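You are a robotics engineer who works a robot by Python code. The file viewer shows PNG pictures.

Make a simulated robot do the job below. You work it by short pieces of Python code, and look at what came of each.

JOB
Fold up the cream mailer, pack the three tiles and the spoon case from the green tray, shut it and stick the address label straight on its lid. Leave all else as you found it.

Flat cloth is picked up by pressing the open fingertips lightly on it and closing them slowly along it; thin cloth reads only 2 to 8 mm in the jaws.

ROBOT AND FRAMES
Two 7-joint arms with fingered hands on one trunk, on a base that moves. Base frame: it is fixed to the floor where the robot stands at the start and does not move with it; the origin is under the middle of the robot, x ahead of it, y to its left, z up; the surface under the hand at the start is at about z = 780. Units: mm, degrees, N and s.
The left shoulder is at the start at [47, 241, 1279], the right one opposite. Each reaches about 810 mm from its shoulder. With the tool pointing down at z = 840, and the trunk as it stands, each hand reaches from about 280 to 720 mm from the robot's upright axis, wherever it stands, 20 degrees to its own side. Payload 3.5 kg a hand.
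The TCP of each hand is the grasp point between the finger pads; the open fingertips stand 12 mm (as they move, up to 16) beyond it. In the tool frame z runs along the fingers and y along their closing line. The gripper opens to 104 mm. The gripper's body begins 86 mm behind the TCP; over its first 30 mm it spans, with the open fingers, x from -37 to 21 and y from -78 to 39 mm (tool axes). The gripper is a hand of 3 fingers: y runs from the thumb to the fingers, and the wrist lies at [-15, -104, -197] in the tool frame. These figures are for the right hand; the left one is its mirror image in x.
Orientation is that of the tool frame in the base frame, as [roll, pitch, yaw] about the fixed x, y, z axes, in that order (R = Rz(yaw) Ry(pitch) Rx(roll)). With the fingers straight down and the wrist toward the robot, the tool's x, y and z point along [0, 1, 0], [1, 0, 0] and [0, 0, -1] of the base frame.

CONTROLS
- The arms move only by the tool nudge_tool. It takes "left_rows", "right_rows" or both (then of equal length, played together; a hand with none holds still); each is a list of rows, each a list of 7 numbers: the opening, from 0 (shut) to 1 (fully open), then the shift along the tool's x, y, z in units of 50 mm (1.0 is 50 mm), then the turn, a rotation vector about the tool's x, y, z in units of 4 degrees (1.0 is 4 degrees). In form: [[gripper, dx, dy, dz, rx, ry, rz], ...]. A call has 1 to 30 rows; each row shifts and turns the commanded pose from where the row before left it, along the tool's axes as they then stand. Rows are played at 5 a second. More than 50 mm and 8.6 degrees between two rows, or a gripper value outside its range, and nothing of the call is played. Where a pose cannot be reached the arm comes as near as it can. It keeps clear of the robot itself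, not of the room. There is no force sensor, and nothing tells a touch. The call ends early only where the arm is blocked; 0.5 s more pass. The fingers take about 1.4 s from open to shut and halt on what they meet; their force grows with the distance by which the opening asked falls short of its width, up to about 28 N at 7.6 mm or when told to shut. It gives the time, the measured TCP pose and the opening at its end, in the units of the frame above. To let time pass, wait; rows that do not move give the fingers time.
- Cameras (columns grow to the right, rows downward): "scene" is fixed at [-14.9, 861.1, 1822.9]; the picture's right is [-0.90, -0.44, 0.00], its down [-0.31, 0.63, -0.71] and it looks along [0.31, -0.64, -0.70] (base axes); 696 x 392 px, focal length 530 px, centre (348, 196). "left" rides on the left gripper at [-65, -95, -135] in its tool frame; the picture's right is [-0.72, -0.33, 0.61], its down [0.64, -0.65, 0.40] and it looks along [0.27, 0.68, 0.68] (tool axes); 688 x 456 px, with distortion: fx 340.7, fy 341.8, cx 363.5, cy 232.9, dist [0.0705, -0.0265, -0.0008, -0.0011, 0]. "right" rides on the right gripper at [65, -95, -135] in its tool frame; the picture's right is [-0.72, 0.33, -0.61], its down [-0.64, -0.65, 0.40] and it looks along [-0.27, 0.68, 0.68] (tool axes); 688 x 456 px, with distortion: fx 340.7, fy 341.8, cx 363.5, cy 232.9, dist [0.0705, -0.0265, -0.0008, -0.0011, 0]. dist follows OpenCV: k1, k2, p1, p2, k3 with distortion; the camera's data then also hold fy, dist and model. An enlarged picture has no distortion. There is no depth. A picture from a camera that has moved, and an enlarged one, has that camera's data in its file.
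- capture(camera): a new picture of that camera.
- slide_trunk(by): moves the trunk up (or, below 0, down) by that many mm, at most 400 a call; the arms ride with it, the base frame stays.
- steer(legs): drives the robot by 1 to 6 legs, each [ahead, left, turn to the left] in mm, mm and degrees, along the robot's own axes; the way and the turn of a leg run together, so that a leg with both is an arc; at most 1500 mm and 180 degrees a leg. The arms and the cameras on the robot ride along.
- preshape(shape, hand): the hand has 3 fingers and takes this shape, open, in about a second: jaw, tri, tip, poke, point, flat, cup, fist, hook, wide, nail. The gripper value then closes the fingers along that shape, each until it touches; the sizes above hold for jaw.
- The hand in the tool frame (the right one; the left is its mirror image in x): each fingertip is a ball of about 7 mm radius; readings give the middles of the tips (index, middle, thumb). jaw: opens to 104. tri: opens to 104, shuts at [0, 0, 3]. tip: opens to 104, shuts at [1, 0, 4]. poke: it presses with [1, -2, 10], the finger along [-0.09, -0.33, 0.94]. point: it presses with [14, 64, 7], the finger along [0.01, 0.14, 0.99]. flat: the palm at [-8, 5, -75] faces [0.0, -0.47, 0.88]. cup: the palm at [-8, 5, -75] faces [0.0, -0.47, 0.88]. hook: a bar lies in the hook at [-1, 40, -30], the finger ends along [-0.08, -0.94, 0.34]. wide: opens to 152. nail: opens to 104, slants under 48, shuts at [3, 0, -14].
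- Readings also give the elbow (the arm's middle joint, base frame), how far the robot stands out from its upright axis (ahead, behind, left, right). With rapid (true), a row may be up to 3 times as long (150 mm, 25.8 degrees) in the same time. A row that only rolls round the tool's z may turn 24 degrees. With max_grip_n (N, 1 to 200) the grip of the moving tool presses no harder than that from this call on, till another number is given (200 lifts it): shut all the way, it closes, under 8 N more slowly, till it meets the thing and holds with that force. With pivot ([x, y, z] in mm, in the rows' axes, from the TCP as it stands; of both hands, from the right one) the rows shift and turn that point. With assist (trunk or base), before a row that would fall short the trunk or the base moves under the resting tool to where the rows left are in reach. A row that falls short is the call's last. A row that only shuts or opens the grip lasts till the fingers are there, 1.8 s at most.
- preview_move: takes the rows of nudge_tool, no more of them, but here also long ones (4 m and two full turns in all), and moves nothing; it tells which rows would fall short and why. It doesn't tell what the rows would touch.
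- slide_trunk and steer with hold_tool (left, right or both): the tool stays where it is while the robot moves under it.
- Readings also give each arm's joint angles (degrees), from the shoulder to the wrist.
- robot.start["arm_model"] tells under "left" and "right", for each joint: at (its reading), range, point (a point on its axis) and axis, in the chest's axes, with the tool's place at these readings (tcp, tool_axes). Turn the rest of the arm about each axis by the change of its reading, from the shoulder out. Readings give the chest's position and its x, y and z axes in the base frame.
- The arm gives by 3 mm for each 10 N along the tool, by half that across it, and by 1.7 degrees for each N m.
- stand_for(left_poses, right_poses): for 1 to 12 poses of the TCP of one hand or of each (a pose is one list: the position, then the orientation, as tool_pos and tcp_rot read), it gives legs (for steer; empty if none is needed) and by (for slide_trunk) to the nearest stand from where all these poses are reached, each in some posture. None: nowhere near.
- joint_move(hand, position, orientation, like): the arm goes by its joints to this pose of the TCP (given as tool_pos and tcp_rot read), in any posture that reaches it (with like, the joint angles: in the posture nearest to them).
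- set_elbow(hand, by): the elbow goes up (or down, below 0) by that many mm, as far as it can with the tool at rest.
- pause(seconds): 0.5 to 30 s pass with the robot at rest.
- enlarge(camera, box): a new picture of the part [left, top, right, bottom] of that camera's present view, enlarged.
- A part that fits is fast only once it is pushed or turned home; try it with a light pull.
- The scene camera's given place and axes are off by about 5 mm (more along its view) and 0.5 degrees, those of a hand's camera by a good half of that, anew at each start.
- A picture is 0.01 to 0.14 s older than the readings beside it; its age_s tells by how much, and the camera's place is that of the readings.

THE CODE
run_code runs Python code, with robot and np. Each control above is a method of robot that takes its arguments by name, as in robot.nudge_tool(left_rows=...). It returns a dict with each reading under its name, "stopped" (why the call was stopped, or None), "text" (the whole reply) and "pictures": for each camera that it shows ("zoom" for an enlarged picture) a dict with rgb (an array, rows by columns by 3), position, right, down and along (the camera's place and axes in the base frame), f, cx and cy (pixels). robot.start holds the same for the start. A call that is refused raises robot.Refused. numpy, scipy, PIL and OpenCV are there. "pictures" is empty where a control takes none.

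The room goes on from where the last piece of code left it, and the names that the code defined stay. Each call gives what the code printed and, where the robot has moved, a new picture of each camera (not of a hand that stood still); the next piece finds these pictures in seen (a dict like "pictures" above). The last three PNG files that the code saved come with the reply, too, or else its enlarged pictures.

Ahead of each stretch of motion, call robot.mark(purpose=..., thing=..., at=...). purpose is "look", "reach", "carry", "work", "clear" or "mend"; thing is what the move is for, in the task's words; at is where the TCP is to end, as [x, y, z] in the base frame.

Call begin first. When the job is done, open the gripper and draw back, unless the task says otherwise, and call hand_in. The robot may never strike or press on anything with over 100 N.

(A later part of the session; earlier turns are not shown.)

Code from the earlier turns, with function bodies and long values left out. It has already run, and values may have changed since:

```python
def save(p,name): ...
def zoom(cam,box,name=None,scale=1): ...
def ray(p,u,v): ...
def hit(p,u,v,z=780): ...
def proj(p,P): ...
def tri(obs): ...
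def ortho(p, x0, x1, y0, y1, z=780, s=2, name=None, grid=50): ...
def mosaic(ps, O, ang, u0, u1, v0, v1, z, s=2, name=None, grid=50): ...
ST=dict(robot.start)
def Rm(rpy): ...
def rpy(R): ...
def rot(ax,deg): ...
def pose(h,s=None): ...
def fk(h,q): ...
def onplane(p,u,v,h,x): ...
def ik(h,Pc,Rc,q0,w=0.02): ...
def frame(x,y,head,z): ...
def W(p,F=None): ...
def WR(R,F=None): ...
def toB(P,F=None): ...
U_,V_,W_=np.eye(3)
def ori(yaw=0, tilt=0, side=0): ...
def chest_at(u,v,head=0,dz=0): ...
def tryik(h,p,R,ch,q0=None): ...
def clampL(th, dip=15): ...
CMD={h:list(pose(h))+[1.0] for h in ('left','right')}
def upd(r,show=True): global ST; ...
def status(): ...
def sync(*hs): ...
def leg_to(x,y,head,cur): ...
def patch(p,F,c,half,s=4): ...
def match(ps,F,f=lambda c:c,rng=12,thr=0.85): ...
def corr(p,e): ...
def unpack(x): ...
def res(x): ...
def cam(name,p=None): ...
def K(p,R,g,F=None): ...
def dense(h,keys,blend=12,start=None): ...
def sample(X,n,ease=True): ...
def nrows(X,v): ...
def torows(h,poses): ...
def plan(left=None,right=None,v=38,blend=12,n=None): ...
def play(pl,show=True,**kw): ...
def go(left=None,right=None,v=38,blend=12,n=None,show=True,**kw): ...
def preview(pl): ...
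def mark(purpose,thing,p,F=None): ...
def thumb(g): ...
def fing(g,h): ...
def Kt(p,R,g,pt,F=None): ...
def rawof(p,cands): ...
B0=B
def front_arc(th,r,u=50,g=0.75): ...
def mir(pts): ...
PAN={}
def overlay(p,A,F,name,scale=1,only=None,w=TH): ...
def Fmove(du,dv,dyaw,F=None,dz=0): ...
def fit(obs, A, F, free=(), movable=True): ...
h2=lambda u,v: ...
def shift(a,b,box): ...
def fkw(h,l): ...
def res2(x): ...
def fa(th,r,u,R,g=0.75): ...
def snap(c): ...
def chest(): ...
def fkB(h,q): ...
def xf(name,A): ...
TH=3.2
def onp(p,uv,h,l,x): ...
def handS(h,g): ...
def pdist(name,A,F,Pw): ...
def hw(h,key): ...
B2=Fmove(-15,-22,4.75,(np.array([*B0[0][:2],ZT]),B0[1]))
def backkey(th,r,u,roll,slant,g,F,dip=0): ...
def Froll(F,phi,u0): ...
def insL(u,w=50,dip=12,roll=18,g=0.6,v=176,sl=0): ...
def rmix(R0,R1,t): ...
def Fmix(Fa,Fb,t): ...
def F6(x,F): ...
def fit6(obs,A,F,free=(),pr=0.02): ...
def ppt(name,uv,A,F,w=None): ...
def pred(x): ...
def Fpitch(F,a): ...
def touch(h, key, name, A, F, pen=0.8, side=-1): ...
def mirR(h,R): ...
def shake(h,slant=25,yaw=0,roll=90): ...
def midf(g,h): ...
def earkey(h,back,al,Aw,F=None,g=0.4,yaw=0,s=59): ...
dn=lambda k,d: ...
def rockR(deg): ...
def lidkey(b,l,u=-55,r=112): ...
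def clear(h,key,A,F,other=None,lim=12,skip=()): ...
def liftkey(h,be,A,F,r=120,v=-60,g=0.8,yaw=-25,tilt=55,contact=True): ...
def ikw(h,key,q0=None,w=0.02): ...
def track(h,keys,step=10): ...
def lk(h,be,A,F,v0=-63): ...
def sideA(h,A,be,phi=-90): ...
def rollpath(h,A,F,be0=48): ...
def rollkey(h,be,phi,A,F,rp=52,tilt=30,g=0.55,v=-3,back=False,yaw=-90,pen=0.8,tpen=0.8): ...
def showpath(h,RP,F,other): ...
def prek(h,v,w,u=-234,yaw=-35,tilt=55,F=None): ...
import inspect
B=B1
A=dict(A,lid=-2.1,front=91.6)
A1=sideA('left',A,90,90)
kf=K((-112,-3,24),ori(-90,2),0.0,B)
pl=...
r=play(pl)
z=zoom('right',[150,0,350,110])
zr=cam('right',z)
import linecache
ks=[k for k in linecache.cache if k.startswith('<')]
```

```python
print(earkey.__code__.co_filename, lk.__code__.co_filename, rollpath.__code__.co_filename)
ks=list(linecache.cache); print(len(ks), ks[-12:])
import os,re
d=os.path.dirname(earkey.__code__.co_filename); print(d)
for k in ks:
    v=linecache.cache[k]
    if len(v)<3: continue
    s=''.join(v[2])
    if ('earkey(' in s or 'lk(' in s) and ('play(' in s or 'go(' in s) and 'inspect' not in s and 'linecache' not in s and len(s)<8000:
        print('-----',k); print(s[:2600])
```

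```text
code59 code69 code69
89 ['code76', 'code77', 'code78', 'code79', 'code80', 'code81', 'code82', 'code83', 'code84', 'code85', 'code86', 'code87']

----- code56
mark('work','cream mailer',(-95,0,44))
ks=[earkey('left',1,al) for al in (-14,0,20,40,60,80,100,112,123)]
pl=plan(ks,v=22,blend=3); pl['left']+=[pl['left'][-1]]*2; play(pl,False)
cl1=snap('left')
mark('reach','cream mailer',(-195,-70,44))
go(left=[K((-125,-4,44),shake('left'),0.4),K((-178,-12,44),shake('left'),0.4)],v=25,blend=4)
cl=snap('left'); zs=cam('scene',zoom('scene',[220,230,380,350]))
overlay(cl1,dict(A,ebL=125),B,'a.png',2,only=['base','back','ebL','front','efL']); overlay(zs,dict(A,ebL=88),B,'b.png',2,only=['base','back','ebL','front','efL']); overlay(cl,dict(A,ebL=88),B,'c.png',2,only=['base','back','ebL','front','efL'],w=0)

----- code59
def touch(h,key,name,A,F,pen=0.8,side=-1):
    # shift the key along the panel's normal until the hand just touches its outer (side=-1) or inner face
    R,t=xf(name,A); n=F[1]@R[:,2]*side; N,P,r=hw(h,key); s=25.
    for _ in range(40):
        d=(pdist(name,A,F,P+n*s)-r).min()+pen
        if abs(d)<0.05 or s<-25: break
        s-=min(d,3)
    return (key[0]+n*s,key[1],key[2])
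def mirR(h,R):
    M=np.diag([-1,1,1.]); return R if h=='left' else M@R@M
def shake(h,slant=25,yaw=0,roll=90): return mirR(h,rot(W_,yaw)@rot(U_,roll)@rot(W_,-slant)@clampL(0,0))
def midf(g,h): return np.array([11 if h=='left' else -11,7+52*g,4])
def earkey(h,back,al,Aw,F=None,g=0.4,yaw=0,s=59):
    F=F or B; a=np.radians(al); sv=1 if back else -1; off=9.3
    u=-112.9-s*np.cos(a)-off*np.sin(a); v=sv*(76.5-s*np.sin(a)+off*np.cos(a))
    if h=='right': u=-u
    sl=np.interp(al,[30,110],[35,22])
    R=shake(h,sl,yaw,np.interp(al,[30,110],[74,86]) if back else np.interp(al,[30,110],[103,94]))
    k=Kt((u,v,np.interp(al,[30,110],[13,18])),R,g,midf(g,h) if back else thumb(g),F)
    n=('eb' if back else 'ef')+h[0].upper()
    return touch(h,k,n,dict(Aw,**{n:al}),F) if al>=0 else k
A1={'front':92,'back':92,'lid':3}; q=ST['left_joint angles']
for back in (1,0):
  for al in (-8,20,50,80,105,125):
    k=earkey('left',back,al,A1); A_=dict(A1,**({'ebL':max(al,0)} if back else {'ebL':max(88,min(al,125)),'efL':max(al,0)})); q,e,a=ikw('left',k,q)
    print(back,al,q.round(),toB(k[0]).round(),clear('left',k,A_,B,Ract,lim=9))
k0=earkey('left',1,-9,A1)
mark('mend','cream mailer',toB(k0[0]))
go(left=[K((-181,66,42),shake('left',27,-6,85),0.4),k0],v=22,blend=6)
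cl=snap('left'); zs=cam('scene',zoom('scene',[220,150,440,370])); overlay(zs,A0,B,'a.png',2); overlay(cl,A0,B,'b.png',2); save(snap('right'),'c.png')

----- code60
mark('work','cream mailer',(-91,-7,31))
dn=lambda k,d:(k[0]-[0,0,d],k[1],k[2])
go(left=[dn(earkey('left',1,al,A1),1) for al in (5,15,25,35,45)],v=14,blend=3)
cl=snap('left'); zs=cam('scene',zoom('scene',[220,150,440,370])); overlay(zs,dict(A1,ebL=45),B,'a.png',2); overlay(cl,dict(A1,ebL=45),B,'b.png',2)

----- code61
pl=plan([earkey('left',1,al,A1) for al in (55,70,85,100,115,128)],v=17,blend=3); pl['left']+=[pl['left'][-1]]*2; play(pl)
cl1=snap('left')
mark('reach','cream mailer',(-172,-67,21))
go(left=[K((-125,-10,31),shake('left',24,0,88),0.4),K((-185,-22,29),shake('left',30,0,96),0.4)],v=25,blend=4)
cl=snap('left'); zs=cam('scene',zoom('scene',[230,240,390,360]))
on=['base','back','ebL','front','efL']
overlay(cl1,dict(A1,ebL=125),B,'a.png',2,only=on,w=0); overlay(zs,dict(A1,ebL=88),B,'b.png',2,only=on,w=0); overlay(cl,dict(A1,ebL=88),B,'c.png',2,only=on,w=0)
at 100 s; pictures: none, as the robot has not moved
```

```python
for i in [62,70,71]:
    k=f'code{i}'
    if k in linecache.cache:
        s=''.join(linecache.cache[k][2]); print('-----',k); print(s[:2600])
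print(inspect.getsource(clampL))
print('B in B2',toB(B[0],B2).round(1),np.degrees(np.arctan2(*(B2[1].T@B[1])[[1,0],0])).round(1),'B2 in B0',toB(B2[0],B0).round(1),np.degrees(np.arctan2(*(B0[1].T@B2[1])[[1,0],0])).round(1))
print('table edge in B2',[toB(W((u,-114+0.088*u,0),B0),B2).round(1) for u in (-300,0,300)])
print('robot in B2',toB(np.array([-46.7,301.6,780.8]),B2).round())
print([toB(ppt(n,p,A,B),B2).round() for n,p in [('base',(-115.8,-76.7)),('base',(115.8,-76.7)),('inR',(269.4,-70.7)),('inR',(269.4,70.7))]])
```

```text
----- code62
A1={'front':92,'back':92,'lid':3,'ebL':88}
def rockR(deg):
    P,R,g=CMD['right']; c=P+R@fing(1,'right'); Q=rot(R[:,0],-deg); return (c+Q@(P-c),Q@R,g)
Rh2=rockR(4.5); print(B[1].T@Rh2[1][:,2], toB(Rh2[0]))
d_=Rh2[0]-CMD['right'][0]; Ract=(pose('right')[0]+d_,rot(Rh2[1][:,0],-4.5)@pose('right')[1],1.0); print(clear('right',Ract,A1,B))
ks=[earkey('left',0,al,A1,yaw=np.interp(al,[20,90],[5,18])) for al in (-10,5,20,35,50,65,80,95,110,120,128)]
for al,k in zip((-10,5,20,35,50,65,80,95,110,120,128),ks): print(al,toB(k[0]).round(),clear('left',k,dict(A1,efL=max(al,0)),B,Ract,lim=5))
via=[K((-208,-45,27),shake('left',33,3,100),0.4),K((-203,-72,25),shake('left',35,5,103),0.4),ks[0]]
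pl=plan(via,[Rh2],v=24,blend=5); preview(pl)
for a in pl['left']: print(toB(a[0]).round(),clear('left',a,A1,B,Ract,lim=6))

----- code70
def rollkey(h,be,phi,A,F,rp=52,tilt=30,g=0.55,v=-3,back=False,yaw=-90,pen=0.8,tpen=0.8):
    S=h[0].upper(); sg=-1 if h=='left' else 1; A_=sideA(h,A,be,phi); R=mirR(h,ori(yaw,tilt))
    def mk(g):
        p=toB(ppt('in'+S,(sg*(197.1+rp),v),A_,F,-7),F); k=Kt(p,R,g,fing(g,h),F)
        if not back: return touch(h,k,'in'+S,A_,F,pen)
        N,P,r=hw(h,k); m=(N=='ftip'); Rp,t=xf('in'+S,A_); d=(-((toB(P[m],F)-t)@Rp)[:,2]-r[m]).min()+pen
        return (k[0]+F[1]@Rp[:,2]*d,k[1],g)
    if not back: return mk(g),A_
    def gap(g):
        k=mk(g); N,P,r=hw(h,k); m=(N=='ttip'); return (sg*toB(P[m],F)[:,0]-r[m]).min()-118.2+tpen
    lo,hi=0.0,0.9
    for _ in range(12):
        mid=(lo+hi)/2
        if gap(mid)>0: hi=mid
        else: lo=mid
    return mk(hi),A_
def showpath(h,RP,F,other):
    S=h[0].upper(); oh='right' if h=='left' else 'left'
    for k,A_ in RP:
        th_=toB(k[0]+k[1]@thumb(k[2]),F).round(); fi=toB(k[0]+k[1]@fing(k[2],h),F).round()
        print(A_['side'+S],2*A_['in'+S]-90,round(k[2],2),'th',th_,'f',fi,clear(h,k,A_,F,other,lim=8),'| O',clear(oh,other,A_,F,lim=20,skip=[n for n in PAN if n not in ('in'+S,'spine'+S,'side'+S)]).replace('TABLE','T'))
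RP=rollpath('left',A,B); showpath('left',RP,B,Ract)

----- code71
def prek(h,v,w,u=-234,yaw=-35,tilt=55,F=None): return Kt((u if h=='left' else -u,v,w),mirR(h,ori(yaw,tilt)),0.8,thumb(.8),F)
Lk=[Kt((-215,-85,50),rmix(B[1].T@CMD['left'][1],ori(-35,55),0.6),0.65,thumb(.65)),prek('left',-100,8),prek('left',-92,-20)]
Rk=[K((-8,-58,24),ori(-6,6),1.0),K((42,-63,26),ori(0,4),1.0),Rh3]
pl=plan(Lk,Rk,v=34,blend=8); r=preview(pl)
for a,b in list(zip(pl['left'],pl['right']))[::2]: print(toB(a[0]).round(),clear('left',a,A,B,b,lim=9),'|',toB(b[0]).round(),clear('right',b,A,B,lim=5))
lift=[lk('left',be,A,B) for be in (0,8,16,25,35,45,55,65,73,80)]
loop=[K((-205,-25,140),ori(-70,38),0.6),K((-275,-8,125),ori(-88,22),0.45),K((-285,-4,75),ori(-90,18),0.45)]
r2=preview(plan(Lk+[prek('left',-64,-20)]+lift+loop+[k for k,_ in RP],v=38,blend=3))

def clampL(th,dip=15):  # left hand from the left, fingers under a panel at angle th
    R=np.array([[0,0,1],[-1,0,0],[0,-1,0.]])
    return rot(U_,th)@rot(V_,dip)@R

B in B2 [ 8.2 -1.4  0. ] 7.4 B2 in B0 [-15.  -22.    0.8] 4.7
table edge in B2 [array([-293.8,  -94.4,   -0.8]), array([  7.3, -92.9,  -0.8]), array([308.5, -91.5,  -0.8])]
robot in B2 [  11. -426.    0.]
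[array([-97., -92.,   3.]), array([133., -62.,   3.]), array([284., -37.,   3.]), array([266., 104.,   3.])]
at 100 s; pictures: none, as the robot has not moved
```

```python
A=sideA('left',dict(A,ebL=90,efL=90,front=90.3,back=90),90,90)
def mk_(k_args): pass
def MK(p,R,g,F): return K((-p[0],p[1],p[2]),mirR('right',R),g,F)   # mirror of a left-hand key
for t in (-2,-5,-8):
  for uf in (-30,-20,-10):
    k=Kt((uf,-8,TH+7),ori(-90,t),1.0,fing(1,'left'),B); print(t,uf,toB(k[0],B).round(),clear('left',k,A,B,lim=9,skip=('efL','ebL')))
for u0 in (-40,-70):
    Bn=Fmove(u0,-8,-9.5,B2); print('== u0',u0)
    Lh=Kt((-20,-8,TH+7),ori(-90,-5),1.0,fing(1,'left'),Bn)
    print('L',ikw('left',Lh)[0].round(),clear('left',Lh,A,Bn,lim=9,skip=('efL','ebL')))
    q=[7,55,-21,87,113,-63,-92]
    L=[('eb',al,earkey('right',1,al,A,Bn),dict(A,ebR=max(al,0))) for al in (-9,45,90,128)]
    L+=[('ef',al,earkey('right',0,al,dict(A,ebR=88),Bn,yaw=np.interp(al,[20,90],[5,18])),dict(A,ebR=88,efR=max(al,0))) for al in (128,80,35,-10)]
    A2=dict(A,ebR=88,efR=88)
    L+=[('lift',be,lk('right',be,A2,Bn),sideA('right',A2,be)) for be in (0,25,55,80)]
    L+=[('loop',0,MK((-286,-4,72),ori(-90,18),0.45,Bn),sideA('right',A2,44))]
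    L+=[('roll',i,k,a) for i,(k,a) in enumerate(rollpath('right',A2,Bn,46)) if i%3==0]
    for n,al,k,a in L:
        q,e,an=ikw('right',k,q); print(n,al,q.round(),round(e,1),round(an,1),clear('right',k,a,Bn,Lh,lim=25,skip=PAN))
print([j['range'] for j in robot.start['arm_model']['right']['joints']] if 'joints' in robot.start['arm_model']['right'] else robot.start['arm_model']['right'])
```

```text
-2 -30 [-89. -11.  16.] thumb-spineL:-8 thumb-sideL:-7 thumb-inL:-2 ftip-base:0 ftip-TABLE:3 fing-base:9 ttip-TABLE:9
-2 -20 [-79. -11.  16.] thumb-sideL:-10 thumb-spineL:-10 thumb-inL:-8 ftip-base:0 ftip-TABLE:3 fing-base:9 ttip-TABLE:9
-2 -10 [-69. -11.  16.] thumb-inL:-11 thumb-sideL:-10 thumb-spineL:-5 ftip-base:0 ttip-sideL:2 ftip-TABLE:3 fing-base:9 ttip-TABLE:9
-5 -30 [-88. -11.  19.] thumb-spineL:-6 thumb-sideL:-3 thumb-inL:-2 ftip-base:0 ftip-TABLE:3 fing-base:9
-5 -20 [-78. -11.  19.] thumb-sideL:-11 thumb-spineL:-9 thumb-inL:-5 ftip-base:0 ftip-TABLE:3 fing-base:9
-5 -10 [-68. -11.  19.] thumb-inL:-10 thumb-sideL:-10 thumb-spineL:-7 ftip-base:0 ttip-sideL:2 ftip-TABLE:3 fing-base:9
-8 -30 [-88. -11.  22.] thumb-sideL:-6 thumb-spineL:-5 ftip-base:0 thumb-inL:1 ftip-TABLE:3 fing-base:8
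-8 -20 [-78. -11.  22.] thumb-spineL:-11 thumb-sideL:-10 thumb-inL:-8 ftip-base:0 ftip-TABLE:3 fing-base:8
-8 -10 [-68. -11.  22.] thumb-inL:-10 thumb-sideL:-9 thumb-spineL:-4 ftip-base:0 ttip-sideL:1 ftip-TABLE:3 fing-base:8 ttip-inL:9
== u0 -40
L [ 36.  35. -52.  83.  75. -67. -67.] thumb-sideL:-11 thumb-spineL:-9 thumb-inL:-5 ftip-base:0 ftip-TABLE:3 fing-base:9
eb -9 [ 15.  20. -25.  81.  61. -41.  32.] 0.1 0.0 fing-TABLE:6 ftip-TABLE:6
eb 45 [  4.  22. -24.  91.  59. -36.  32.] 0.0 0.0 ftip-TABLE:7 fing-TABLE:8
eb 90 [ -1.  19. -26.  90.  73. -24.  14.] 0.0 0.0 ftip-TABLE:10 fing-TABLE:11
eb 128 [ -0.  12. -27.  85.  82. -21.   0.] 0.0 0.0 ftip-TABLE:11 fing-TABLE:12 ttip-TABLE:25
ef 128 [-12.  -9.  -8.  83.  98. -18. -42.] 0.0 0.0 ftip-TABLE:4 fing-TABLE:6 ttip-TABLE:10 thumb-TABLE:13 palm-TABLE:18
ef 80 [-13.  -2.  -8.  88.  91. -18. -34.] 0.0 0.0 ftip-TABLE:6 ttip-TABLE:8 fing-TABLE:9 thumb-TABLE:12
ef 35 [-17.   5.  -8.  94.  87. -21. -34.] 0.0 0.0 ttip-TABLE:5 ftip-TABLE:9 thumb-TABLE:10 fing-TABLE:13
ef -10 [-24.   5.  -7.  99.  91. -24. -41.] 0.0 0.0 ftip-TABLE:9 fing-TABLE:13
lift 0 [ -20.  -11.   15.   86.  113.  -55. -129.] 0.0 0.0 ttip-TABLE:10 thumb-TABLE:17
lift 25 [ -22.   -7.   11.  100.  104.  -49. -113.] 0.0 0.0 ttip-TABLE:23
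lift 55 [-22.  -6.   4. 116.  81. -50. -86.] 0.0 0.0 
lift 80 [-17.  -9.  -2. 120.  65. -55. -74.] 0.0 0.0 
loop 0 [ 11.  21.  -0.  90.  76. -90. -82.] 0.0 0.0 ttip-SHIRT:22 thumb-SHIRT:23
roll 0 [ 11.  19.  -2.  89.  74. -88. -82.] 0.0 0.0 
roll 3 [ 12.   7.  -5.  93.  77. -84. -77.] 0.0 0.0 
roll 6 [ 14.   2. -10.  86.  72. -78. -81.] 0.0 0.0 
roll 9 [ 15.   2. -16.  86.  58. -77. -73.] 0.0 0.0 
roll 12 [ 19.   2. -23.  89.  41. -82. -60.] 0.0 0.0 
== u0 -70
L [ 35.  38. -50.  83.  78. -68. -71.] thumb-sideL:-11 thumb-spineL:-9 thumb-inL:-5 ftip-base:0 ftip-TABLE:3 fing-base:9
eb -9 [ 13.  11. -19.  81.  52. -45.  30.] 0.1 0.0 fing-TABLE:6 ftip-TABLE:6
eb 45 [  2.  12. -18.  91.  51. -41.  30.] 0.0 0.0 ftip-TABLE:7 fing-TABLE:8
eb 90 [ -3.  10. -22.  90.  65. -27.  14.] 0.0 0.0 ftip-TABLE:10 fing-TABLE:11
eb 128 [ -1.   6. -25.  83.  74. -22.   1.] 0.0 0.0 ftip-TABLE:11 fing-TABLE:12 ttip-TABLE:25
ef 128 [-12. -16.  -5.  81.  95. -20. -46.] 0.0 0.0 ftip-TABLE:4 fing-TABLE:6 ttip-TABLE:10 thumb-TABLE:13 palm-TABLE:18
ef 80 [-13.  -9.  -5.  86.  86. -20. -37.] 0.0 0.0 ftip-TABLE:6 ttip-TABLE:8 fing-TABLE:9 thumb-TABLE:12
ef 35 [-18.  -3.  -6.  94.  80. -24. -35.] 0.0 0.0 ttip-TABLE:5 ftip-TABLE:9 thumb-TABLE:10 fing-TABLE:13
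ef -10 [-24.  -2.  -6.  98.  85. -26. -42.] 0.0 0.0 ftip-TABLE:9 fing-TABLE:13
lift 0 [ -20.  -16.   15.   87.  109.  -55. -131.] 0.0 0.0 ttip-TABLE:9 thumb-TABLE:17
lift 25 [ -23.  -13.   11.  101.   99.  -50. -114.] 0.0 0.0 ttip-TABLE:23
lift 55 [-22. -14.   4. 116.  75. -53. -89.] 0.0 0.0 
lift 80 [-18. -17.  -2. 119.  60. -58. -78.] 0.0 0.0 
loop 0 [ 10.  14.   2.  93.  69. -92. -80.] 0.0 0.0 
roll 0 [ 10.  13.   0.  92.  67. -90. -81.] 0.0 0.0 
roll 3 [ 12.   0.  -3.  94.  70. -86. -77.] 0.0 0.0 
roll 6 [ 13.  -4.  -8.  85.  65. -79. -81.] 0.0 0.0 
roll 9 [ 15.  -5. -14.  85.  51. -78. -74.] 0.0 0.0 
roll 12 [ 18.  -5. -21.  87.  35. -83. -62.] 0.0 0.0 
{'at': [-17.38, 26.8, 52.92, 122.94, 55.42, -88.64, -20.65], 'range': [[-66.0, 170.0], [-23.0, 147.0], [-147.0, 147.0], [2.0, 144.0], [-164.0, 164.0], [-115.0, 115.0], [-172.0, 172.0]], 'point': [[20.0, -173.5, 0.0], [20.0, -240.5, 0.0], [-4.1, -281.3, -77.1], [-40.8, -397.0, -252.2], [27.4, -450.4, -216.8], [163.3, -517.1, -103.2], [199.7, -517.1, -144.4]], 'axis': [[0.0, -1.0, 0.0], [-0.9543, 0.0, 0.2987], [-0.2667, -0.4508, -0.8519], [-0.6802, -0.5382, 0.4977], [0.718, -0.3525, 0.6001], [-0.2646, -0.9358, -0.2331], [0.6606, 0.0003, -0.7508]], 'slides': [False, False, False, False, False, False, False], 'tcp': [282.4, -501.9, -291.9], 'tool_axes': [[-0.0002, 1.0, 0.0002], [0.9971, 0.0001, 0.0757], [0.0757, 0.0002, -0.9971]]}
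at 100 s; pictures: none, as the robot has not moved
```

```python
Bn=Fmove(-40,-8,-9.5,B2)
for t in (0,-3,-6):
  for uf in (-62,-55,-48,-42):
    k=Kt((uf,-8,TH+7),ori(-90,t),1.0,fing(1,'left'),Bn); print(t,uf,toB(k[0],Bn).round(),clear('left',k,A,Bn,lim=9,skip=('efL','ebL')))
# drag + right hand path
Lk=K((-112.5,-1.5,24.5),ori(-90,2),0.0,Bn)
k0=earkey('right',1,-9,A,Bn)
Rup=K((47,-66,100),ori(4,6),0.9,B)
Rk=[Rup,MK((-170,-45,135),ori(-45,28),0.7,Bn),MK((-225,30,85),rmix(ori(-70,45),shake('left',30,-6,80),0.6),0.5,Bn),MK((-215,64,42),shake('left',30,-6,82),0.4,Bn),MK((-181,68,34),shake('left',32,-3,78),0.4,Bn),k0]
pR=plan(right=Rk,v=36,blend=8)['right']; n=len(pR); print(n)
pL=[tuple(CMD['left'])]*4+plan(left=[Lk],n=9)['left']+[Lk]*(n-13)
preview({'left':pL,'right':pR})
q=ST['right_joint angles']
for i,(a,b) in enumerate(zip(pL,pR)):
    s=np.clip(np.linalg.norm(a[0]-CMD['left'][0])/np.linalg.norm(Lk[0]-CMD['left'][0]),0,1)
    Rr=rmix(B[1],Bn[1],s); F=(a[0]-Rr@np.array([-112.5,-1.5,24.2]),Rr)
    q,e,an=ikw('right',b,q); print(i,toB(b[0],F).round(),q.round(),clear('right',b,A,F,a,lim=12))
```

```text
0 -62 [-121.  -11.   14.] ftip-base:0 ftip-TABLE:3 ttip-TABLE:4 fing-inL:6 palm-inL:6 palm-spineL:6 fing-spineL:7 fing-base:9
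0 -55 [-114.  -11.   14.] ftip-base:0 ftip-TABLE:3 ttip-TABLE:4 palm-spineL:8 fing-base:9
0 -48 [-107.  -11.   14.] ftip-base:0 ftip-TABLE:3 ttip-TABLE:4 thumb-sideL:7 thumb-spineL:8 fing-base:9
0 -42 [-101.  -11.   14.] ftip-base:0 thumb-sideL:2 ftip-TABLE:3 thumb-spineL:3 ttip-TABLE:4 fing-base:9 thumb-inL:9
-3 -62 [-121.  -11.   17.] ftip-base:0 ftip-TABLE:3 fing-base:9
-3 -55 [-114.  -10.   17.] ftip-base:0 ftip-TABLE:3 fing-base:9
-3 -48 [-107.  -10.   17.] ftip-base:0 ftip-TABLE:3 thumb-sideL:6 thumb-spineL:7 fing-base:9
-3 -42 [-101.  -10.   17.] ftip-base:0 thumb-sideL:1 thumb-spineL:2 ftip-TABLE:3 thumb-inL:8 fing-base:9
-6 -62 [-120.  -11.   20.] ftip-base:0 ftip-TABLE:3 fing-base:9
-6 -55 [-113.  -11.   20.] ftip-base:0 ftip-TABLE:3 fing-base:9
-6 -48 [-106.  -10.   20.] ftip-base:0 ftip-TABLE:3 thumb-sideL:5 thumb-spineL:5 fing-base:9
-6 -42 [-100.  -11.   20.] ftip-base:0 thumb-sideL:1 thumb-spineL:1 ftip-TABLE:3 thumb-inL:7 fing-base:9
22
22 every row is in reach
left fingertips at the last pose, as now bent (base frame): [[408.0, 304.0, 805.0], [422.0, 295.0, 805.0], [421.0, 318.0, 806.0]]
right fingertips at the last pose, as now bent (base frame): [[402.0, 9.0, 799.0], [394.0, 3.0, 785.0], [298.0, 61.0, 828.0]]
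0 [ 47. -65.   7.] [ 18.  19. -64. 103. -13. -67.  57.] ftip-base:-3 ftip-TABLE:0 fing-base:6 thumb-front:6 palm-front:8 fing-TABLE:9
1 [ 47. -65.  34.] [ 19.  20. -64. 108. -11. -71.  55.] 
2 [ 47. -65.  69.] [ 20.  20. -63. 115.  -9. -76.  53.] 
3 [ 48. -65. 100.] [ 22.  21. -62. 120.  -7. -80.  51.] 
4 [ 62. -70. 109.] [ 20.  28. -62. 125.  -7. -72.  50.] 
5 [ 81. -74. 116.] [ 19.  35. -62. 128.  -8. -62.  49.] 
6 [103. -75. 124.] [ 18.  42. -62. 130.  -9. -52.  50.] 
7 [125. -74. 131.] [ 16.  48. -60. 130. -11. -40.  51.] 
8 [147. -63. 131.] [ 15.  52. -58. 128.  -9. -30.  54.] 
9 [166. -44. 122.] [ 17.  54. -57. 123.  -4. -22.  58.] 
10 [185. -24. 114.] [ 19.  55. -59. 118.   2. -14.  61.] 
11 [200.  -4. 106.] [ 23.  56. -62. 111.   8.  -6.  65.] 
12 [211.  10.  98.] [ 29.  56. -68. 104.  12.   2.  70.] 
13 [220.  23.  90.] [ 34.  55. -74.  97.  14.  10.  76.] 
14 [224.  33.  81.] [ 38.  54. -78.  91.  16.  15.  83.] 
15 [222.  40.  72.] [ 40.  52. -81.  88.  18.  14.  88.] 
16 [220.  48.  62.] [ 43.  50. -85.  85.  20.  14.  94.] 
17 [218.  55.  53.] [ 46.  48. -89.  82.  23.  14. 100.] 
18 [215.  62.  44.] [ 49.  46. -93.  79.  25.  14. 107.] 
19 [189.  67.  35.] [ 49.  43. -93.  79.  27.   6. 109.] ftip-ebR:7
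20 [171.  70.  32.] [ 51.  40. -94.  80.  29.  -1. 111.] ftip-TABLE:7 fing-TABLE:8 ftip-ebR:8
21 [167.  71.  31.] [ 52.  40. -95.  81.  30.  -3. 111.] fing-TABLE:6 ftip-TABLE:6 ftip-ebR:9
at 100 s; pictures: scene
```

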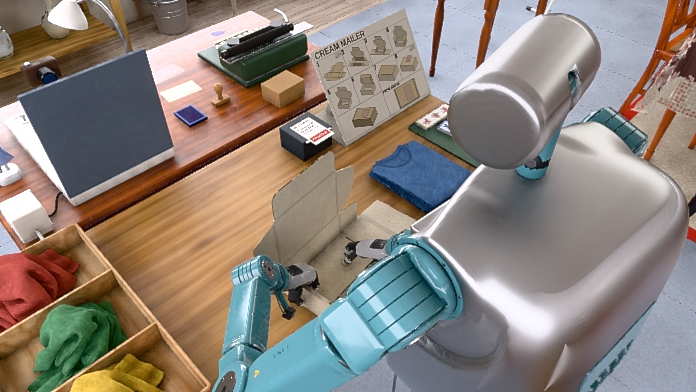

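```python
def trk(h,keys,q0=None,start=None,step=14):
    X=dense(h,keys,6,start=start); q=np.array(ST[h+'_joint angles'] if q0 is None else q0,float); Q=[]
    for k in sample(X,max(2,len(X)//step),False):
        q,e,a=ikw(h,k,q); Q.append(list(q)+[e,a])
    return np.array(Q)
A2=dict(A,ebR=88,efR=88)
rest=[earkey('right',1,al,A,Bn) for al in (45,128)]+[MK((-185,-22,29),shake('left',30,0,96),0.4,Bn)]+[earkey('right',0,al,dict(A,ebR=88),Bn,yaw=np.interp(al,[20,90],[5,18])) for al in (-10,50,128)]
for yaw,tilt,side in [(-45,0,0),(-60,0,0),(-60,15,0),(-45,-10,0),(-75,20,0),(-30,-10,0)]:
    Rk=[Rup,MK((-170,-45,135),ori(yaw,tilt),0.7,Bn),MK((-225,30,85),rmix(ori(yaw,tilt),shake('left',30,-6,80),0.65),0.5,Bn),MK((-215,64,42),shake('left',30,-6,82),0.4,Bn),k0]
    Q=trk('right',Rk); Q2=trk('right',rest,Q[-1,:7],k0)
    print(yaw,tilt,'max q6',Q[:,5].max().round(),Q[-1].round(),'| ears max q6',Q2[:,5].max().round(),Q2[-1].round())
print(ST['right_elbow'],toB(np.array(ST['right_elbow']),B2).round(),toB(np.array(ST['left_elbow']),B2).round())
```

```text
-45 0 max q6 -28.0 [ 21.  29. -41.  81.  66. -31.  40.   0.   0.] | ears max q6 11.0 [ -3.  12. -37.  83.  65.  10.  17.   0.   0.]
-60 0 max q6 -25.0 [ 23.  31. -45.  81.  67. -28.  42.   0.   0.] | ears max q6 10.0 [ -4.  11. -35.  83.  57.   9.  22.   0.   0.]
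-60 15 max q6 6.0 [  60.   38. -107.   81.  125.    6.   24.    0.    0.] | ears max q6 51.0 [ 34.  27. -99.  83. 113.  51.  15.   0.   0.]
-45 -10 max q6 -35.0 [ 17.  23. -30.  81.  63. -37.  35.   0.   0.] | ears max q6 -10.0 [-11.  -5. -13.  83. 106. -14. -46.   0.   0.]
-75 20 max q6 4.0 [  57.   39. -102.   81.  147.    4.   -2.    0.    0.] | ears max q6 31.0 [ 13.  24. -65.  83.  96.  31.   7.   0.   0.]
-30 -10 max q6 -38.0 [ 15.  21. -27.  81.  62. -40.  33.   0.   0.] | ears max q6 -11.0 [-11.  -6. -12.  83. 104. -14. -45.   0.   0.]
[-59.9, -36.6, 995.0] [ 335. -328.  214.] [-386. -228.  276.]
at 100 s; pictures: none, as the robot has not moved
```

```python
via1=MK((-170,-45,130),ori(-35,-8),0.7,Bn)
Rup=K((47,-64,100),ori(6,3),0.95,B)
pR=plan(right=[Rup,via1],n=12,blend=10)['right']
pL=[tuple(CMD['left'])]*3+plan(left=[Lk],n=9)['left']
for i,(a,b) in enumerate(zip(pL,pR)):
    s=np.clip(np.linalg.norm(a[0]-CMD['left'][0])/np.linalg.norm(Lk[0]-CMD['left'][0]),0,1)
    Rr=rmix(B[1],Bn[1],s); F=(a[0]-Rr@np.array([-112.5,-1.5,24.2]),Rr)
    print(i,round(s,2),toB(b[0],F).round(),clear('right',b,A,F,a,lim=12))
```

```text
0 0.0 [ 47. -65.   3.] ftip-base:-7 ftip-TABLE:-4 fing-base:2 palm-front:4 thumb-front:4 fing-TABLE:5
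1 0.0 [ 47. -65.  17.] ftip-base:6 ftip-TABLE:9 thumb-front:10
2 0.0 [ 47. -64.  35.] 
3 0.04 [ 49. -63.  53.] 
4 0.14 [ 56. -61.  71.] 
5 0.29 [ 65. -58.  89.] 
6 0.43 [ 80. -56. 102.] 
7 0.57 [102. -56. 110.] 
8 0.71 [124. -54. 116.] 
9 0.86 [147. -51. 123.] 
10 0.96 [164. -47. 128.] 
11 1.0 [170. -45. 130.]
at 100 s; pictures: none, as the robot has not moved
```

```python
mark('carry','cream mailer',(-112.5,-1.5,24.5),Bn)
r=play({'left':pL,'right':pR})
Bold=B
zs=cam('scene',zoom('scene',[200,160,440,392])); cl=snap('left'); cr=snap('right')
overlay(zs,A,Bn,'o1.png',2);overlay(cl,A,Bn,'o2.png',2);overlay(cr,A,Bn,'o3.png',2)
```

```text
left B [-156.1   31.4   25.4] err [0.6 0.4 0.9] rerr [-0.3 -0.   0.2] w 11.6 q [35, 37, -47, 76, 87, -69, -80] tips [[-3.5, 12.1, 3.2], [11.2, 11.1, 1.9], [-1.3, -5.9, 0.4]]
right B [101.7 -91.6 129.1] err [ 0.8  1.3 -0.9] rerr [ 0.1  0.1 -0.1] w 64.0 q [30, 30, -55, 126, 24, -87, 36] tips [[5.2, 38.5, 5.3], [-10.8, 41.1, 4.4], [-0.3, -34.1, 3.9]]
t 103.4 chest [ -45. -397.  498.]
at 103 s; pictures: scene, right, left, o1.png, o2.png, o3.png
```

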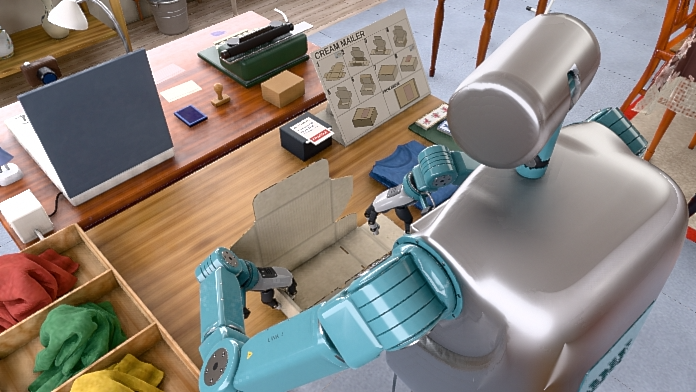

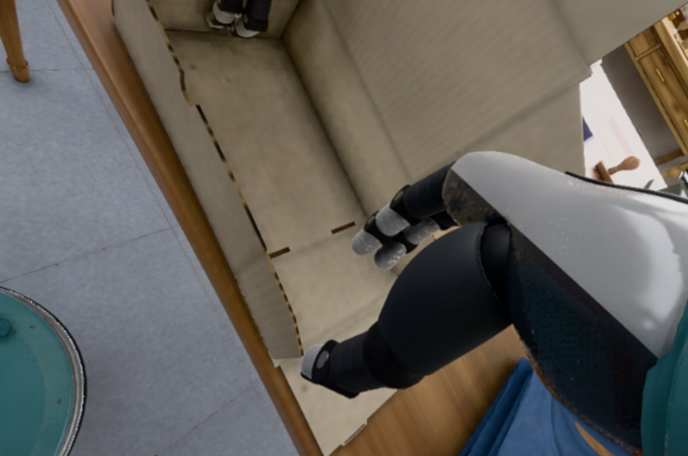

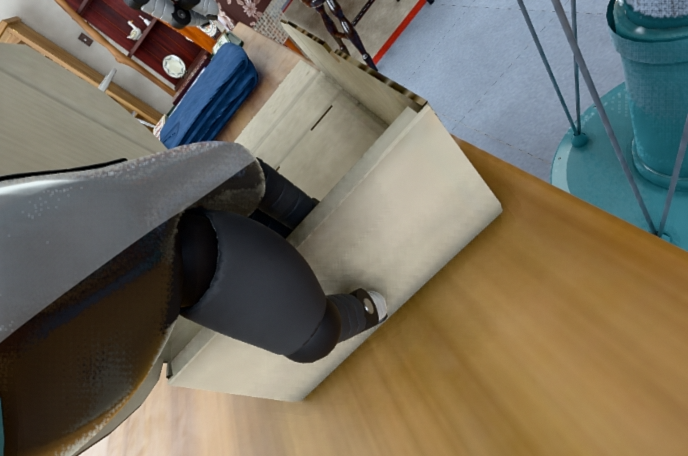

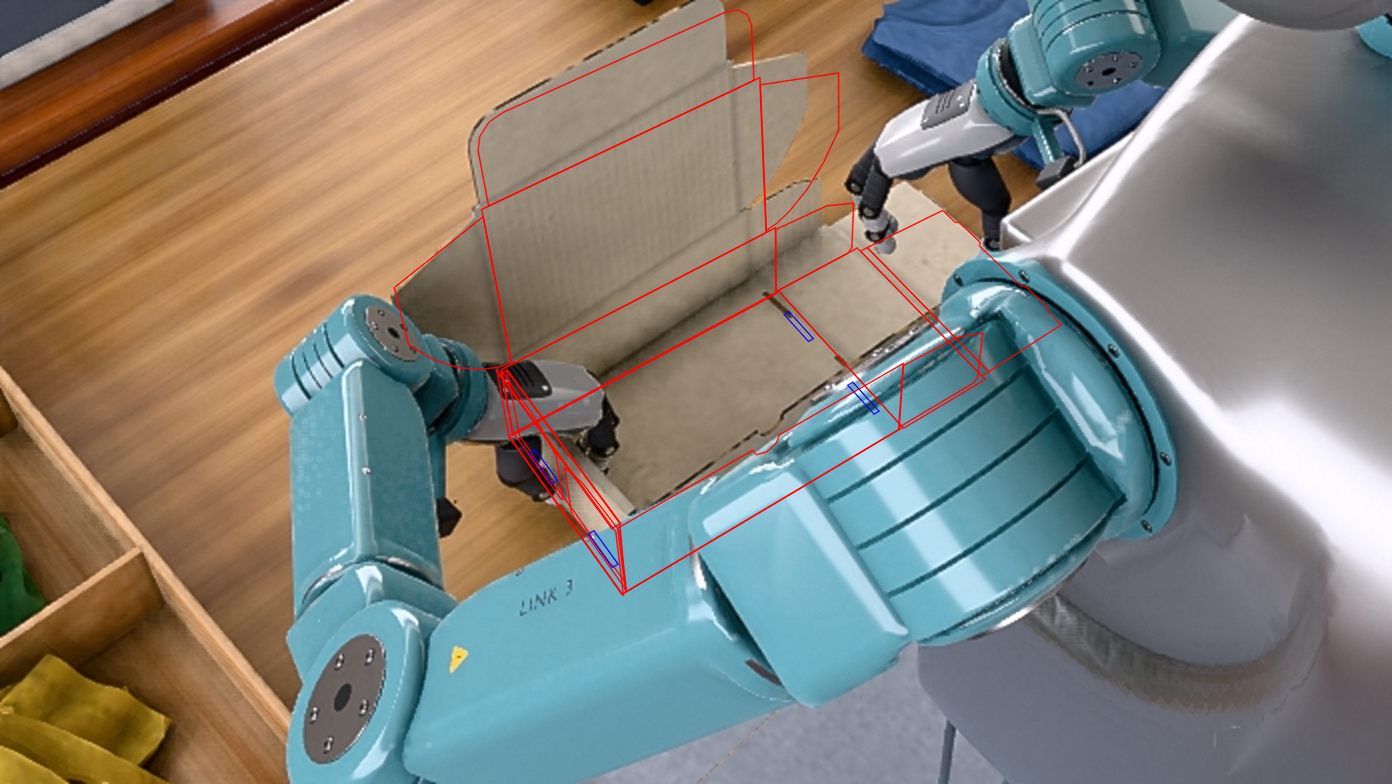

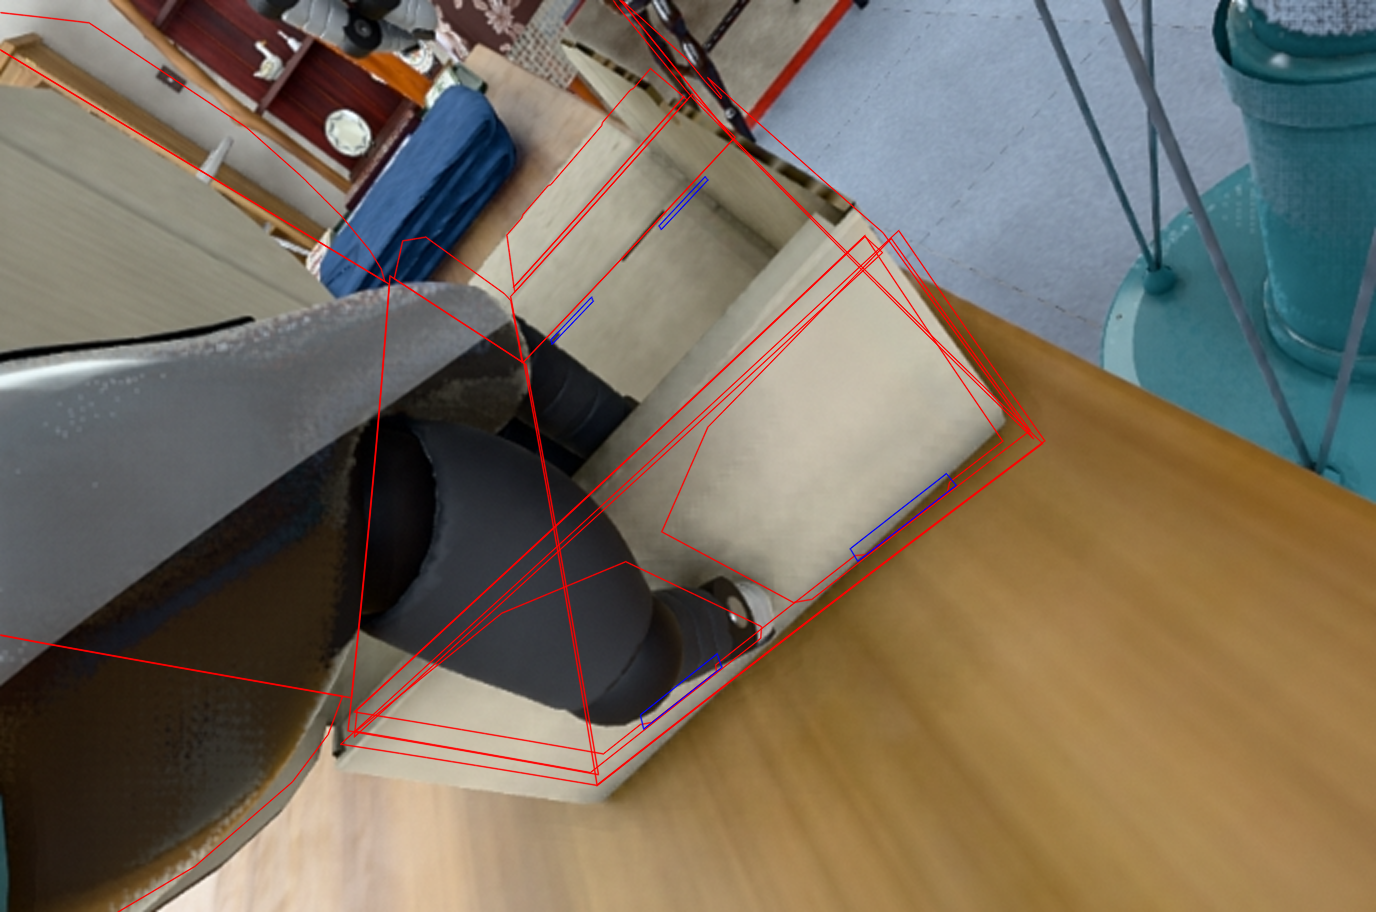

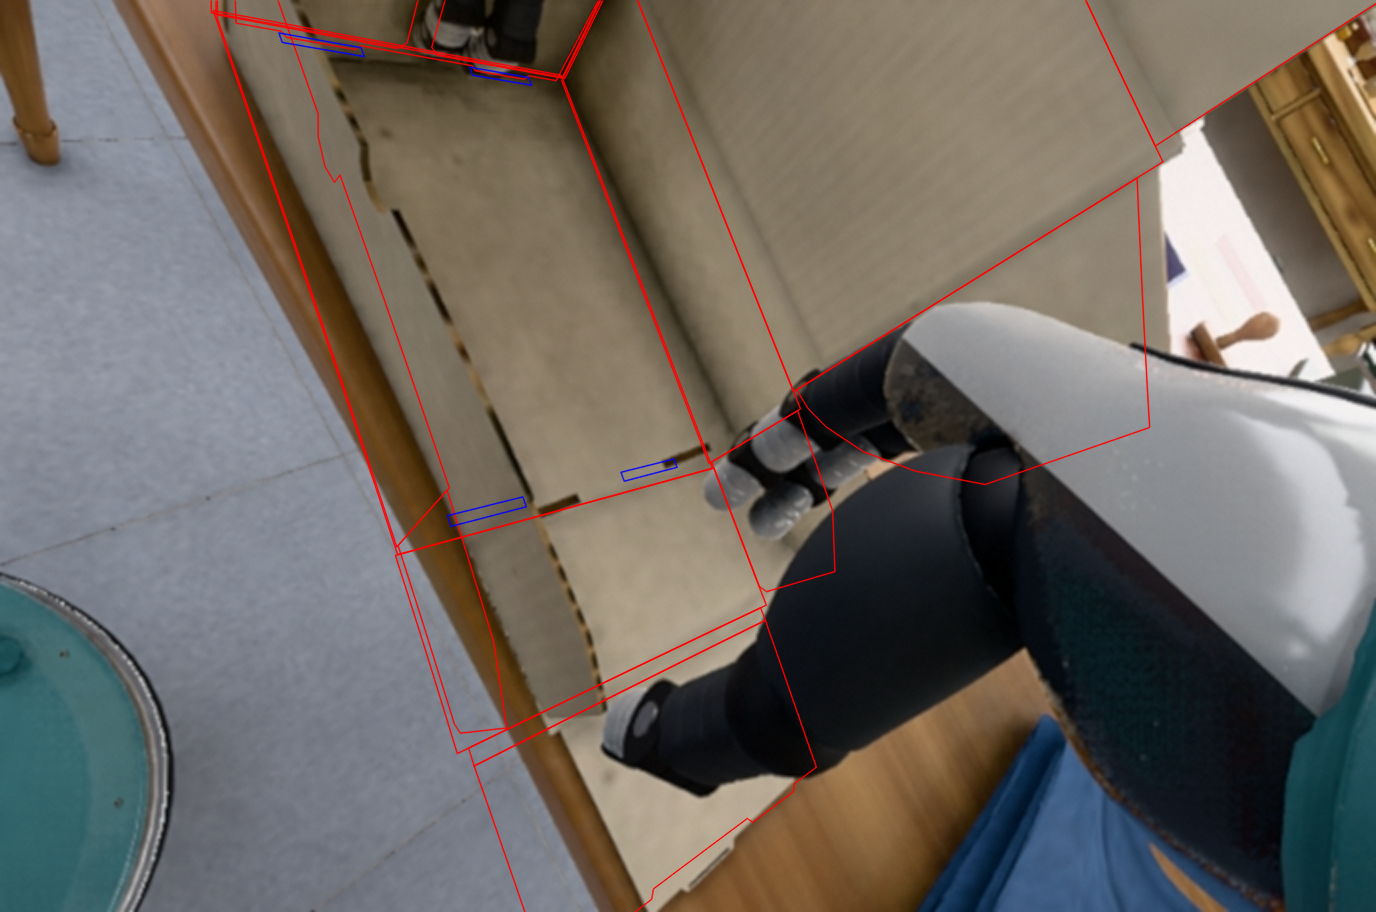

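```python
obs=[(cr,'base',(108.3,55.8),h2(709,447)),(cr,'base',(108.3,24.5),h2(664,464)),(cr,'base',(108.3,-24.5),h2(579,498)),(cr,'inR',(269.4,-70.7),h2(650,908)),
(zs,'inR',(269.4,70.7),h2(903,181)),(zs,'base',(108.3,55.8),h2(765,292)),(zs,'flapR',(169.8,270.8),h2(805,54)),(zs,'flapL',(-169.8,270.8),h2(391,297)),
(cl,'sideL',(-115.8,-77.5),h2(1004,420),0),(cl,'sideL',(-115.8,77.5),h2(607,803),0),(cl,'base',(108.3,-24.5),h2(624,260))]
A1,B1=fit(obs,A,Bn,free=('lid',))
A1,B6=fit6(obs,A,Bn,free=('lid',))
overlay(cr,A1,B1,'o3.png',2)
z=zoom('right',[140,0,320,110],'o1.png',2)
```

```text
shift [ 2.8 13.2  6.2] {'lid': np.float64(-1.6)} res mm [0.6 0.2 0.7 4.8 0.8 2.1 1.  0.4 3.7 3.7 0.9]
pose [ 3.1 13.5 -0.8  0.   0.2  6.3] {'lid': -1.9} res [0.2 0.6 0.8 4.3 1.3 2.4 0.9 0.9 3.5 3.4 1.1]
at 103 s; pictures: o3.png, o1.png
```

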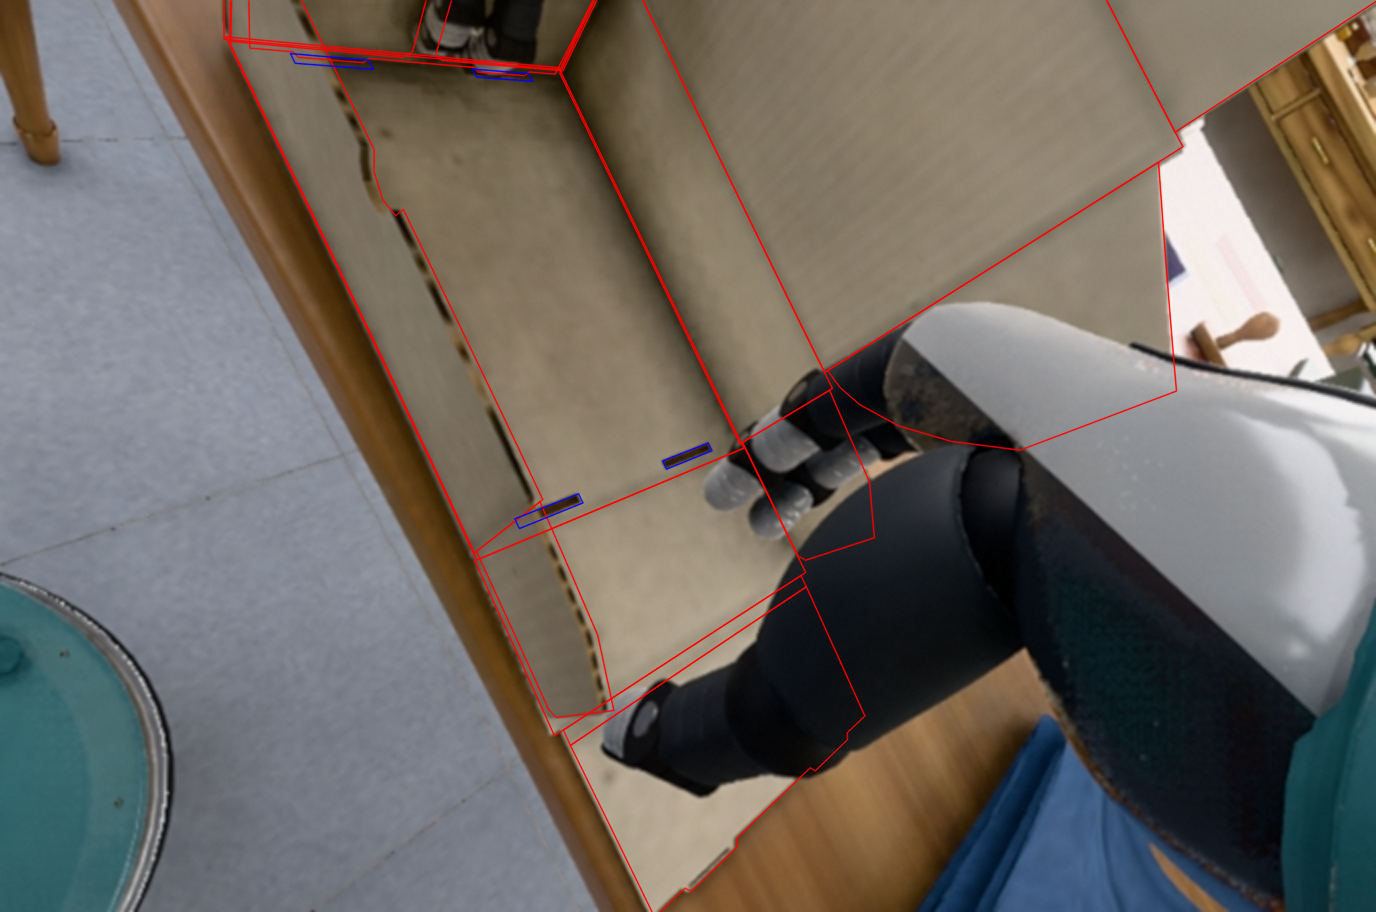

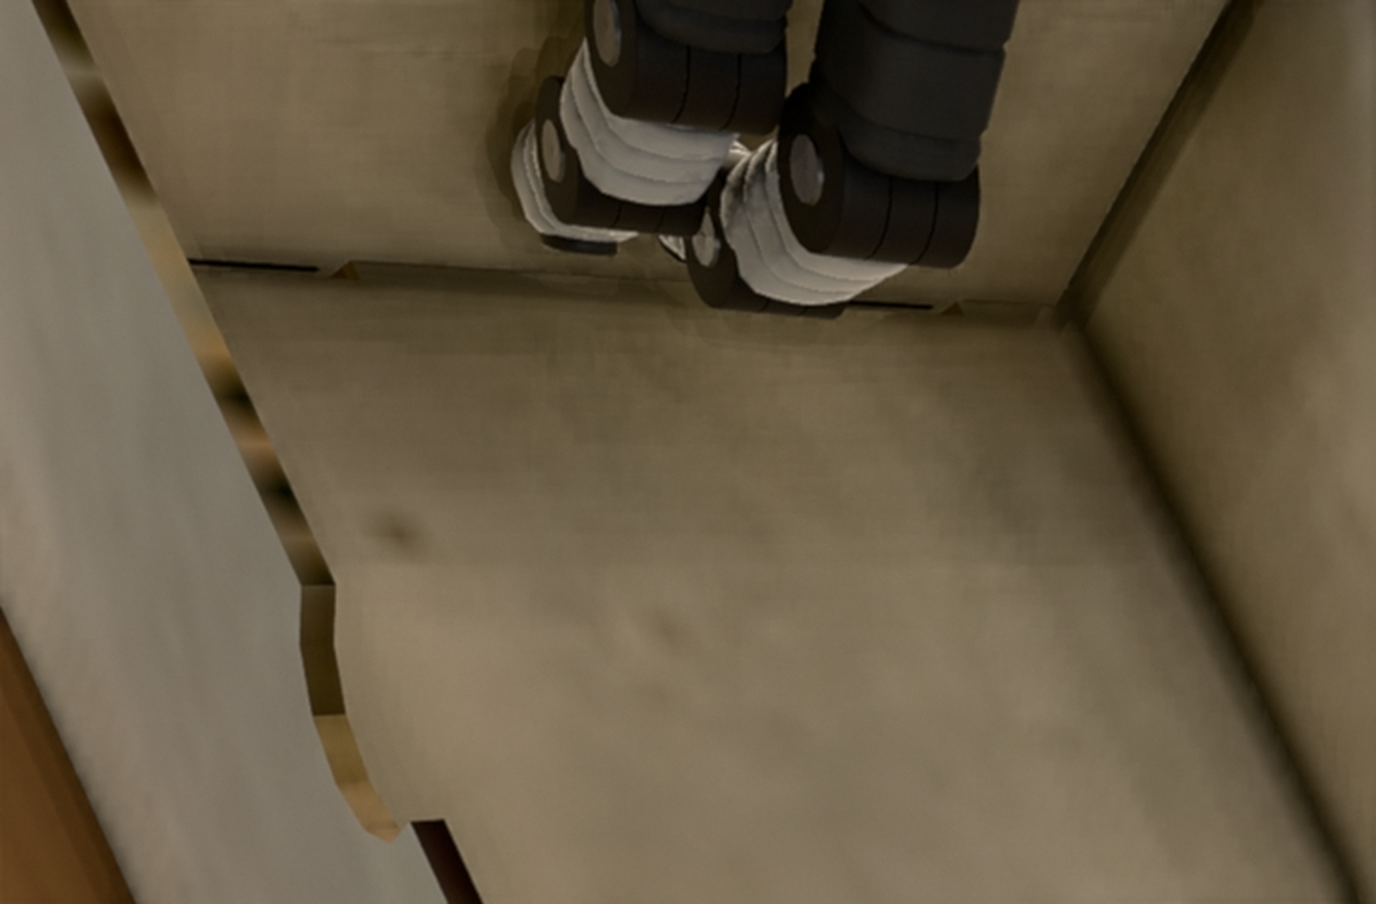

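```python
P,R,g=CMD['left']; Lk2=(P+B2[1]@np.array([0,-2.,0]),rot(W_,-6.5)@R,0.0)
via2=MK((-232,30,85),rmix(ori(-35,-8),shake('left',30,-6,80),0.65),0.5,Bn)
pl=plan([Lk2],[via2],n=7); preview(pl)
for b in pl['right']: print(clear('right',b,A,B1,lim=14),'|',clear('right',b,A,Bn,lim=14))
mark('carry','cream mailer',toB(Lk2[0],Bn),Bn)
r=play(pl)
zs=cam('scene',zoom('scene',[200,160,440,392])); cl=snap('left'); cr=snap('right')
overlay(zs,A,Bn,'o1.png',2);overlay(cl,A,Bn,'o2.png',2);overlay(cr,A,Bn,'o3.png',2)
```

```text
7 every row is in reach
left fingertips at the last pose, as now bent (base frame): [[406.0, 304.0, 804.0], [419.0, 296.0, 805.0], [419.0, 317.0, 805.0]]
right fingertips at the last pose, as now bent (base frame): [[322.0, -7.0, 862.0], [319.0, -21.0, 852.0], [244.0, 5.0, 867.0]]
 | 
 | 
 | 
 | 
 | 
 | 
 | 
Traceback (most recent call last):
  File "code96", line 6, in <module>
    r=play(pl)
  File "code12", line 52, in play
    r=robot.nudge_tool(**args,**kw)
Refused: row 3 steps farther than a row can; nothing moved
at 103 s; pictures: scene
```

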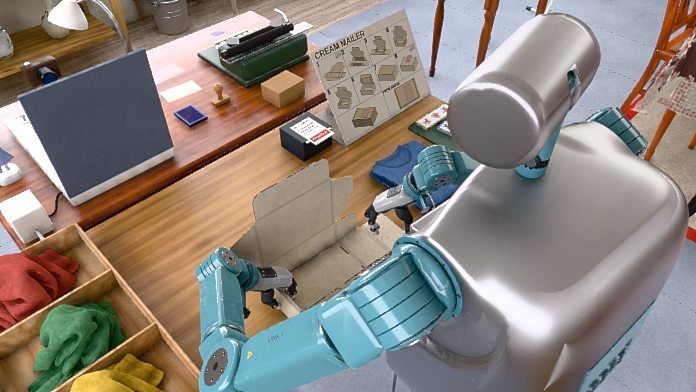

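```python
pl=plan([Lk2],[via2],v=36)
r=play(pl)
zs=cam('scene',zoom('scene',[200,160,440,392])); cl=snap('left'); cr=snap('right')
overlay(zs,A,Bn,'o1.png',2);overlay(cl,A,Bn,'o2.png',2);overlay(cr,A,Bn,'o3.png',2)
```

```text
left B [-155.6   29.9   26.1] err [1.3 0.9 1.6] rerr [ 0.  -0.2  0.2] w 11.3 q [37, 36, -48, 74, 88, -72, -86] tips [[-3.5, 12.1, 3.2], [11.9, 11.7, 1.1], [0.4, -6.2, 0.9]]
right B [181.9 -38.4  86. ] err [-0.2  0.7  1. ] rerr [-0.3  0.   0.1] w 52.8 q [16, 42, -34, 102, 64, -45, 27] tips [[5.7, 32.8, 4.3], [-11.4, 34.8, 3.7], [-0.3, -34.2, 2.8]]
t 106.5 chest [ -45. -396.  499.]
at 107 s; pictures: scene, right, left, o1.png, o2.png, o3.png
```

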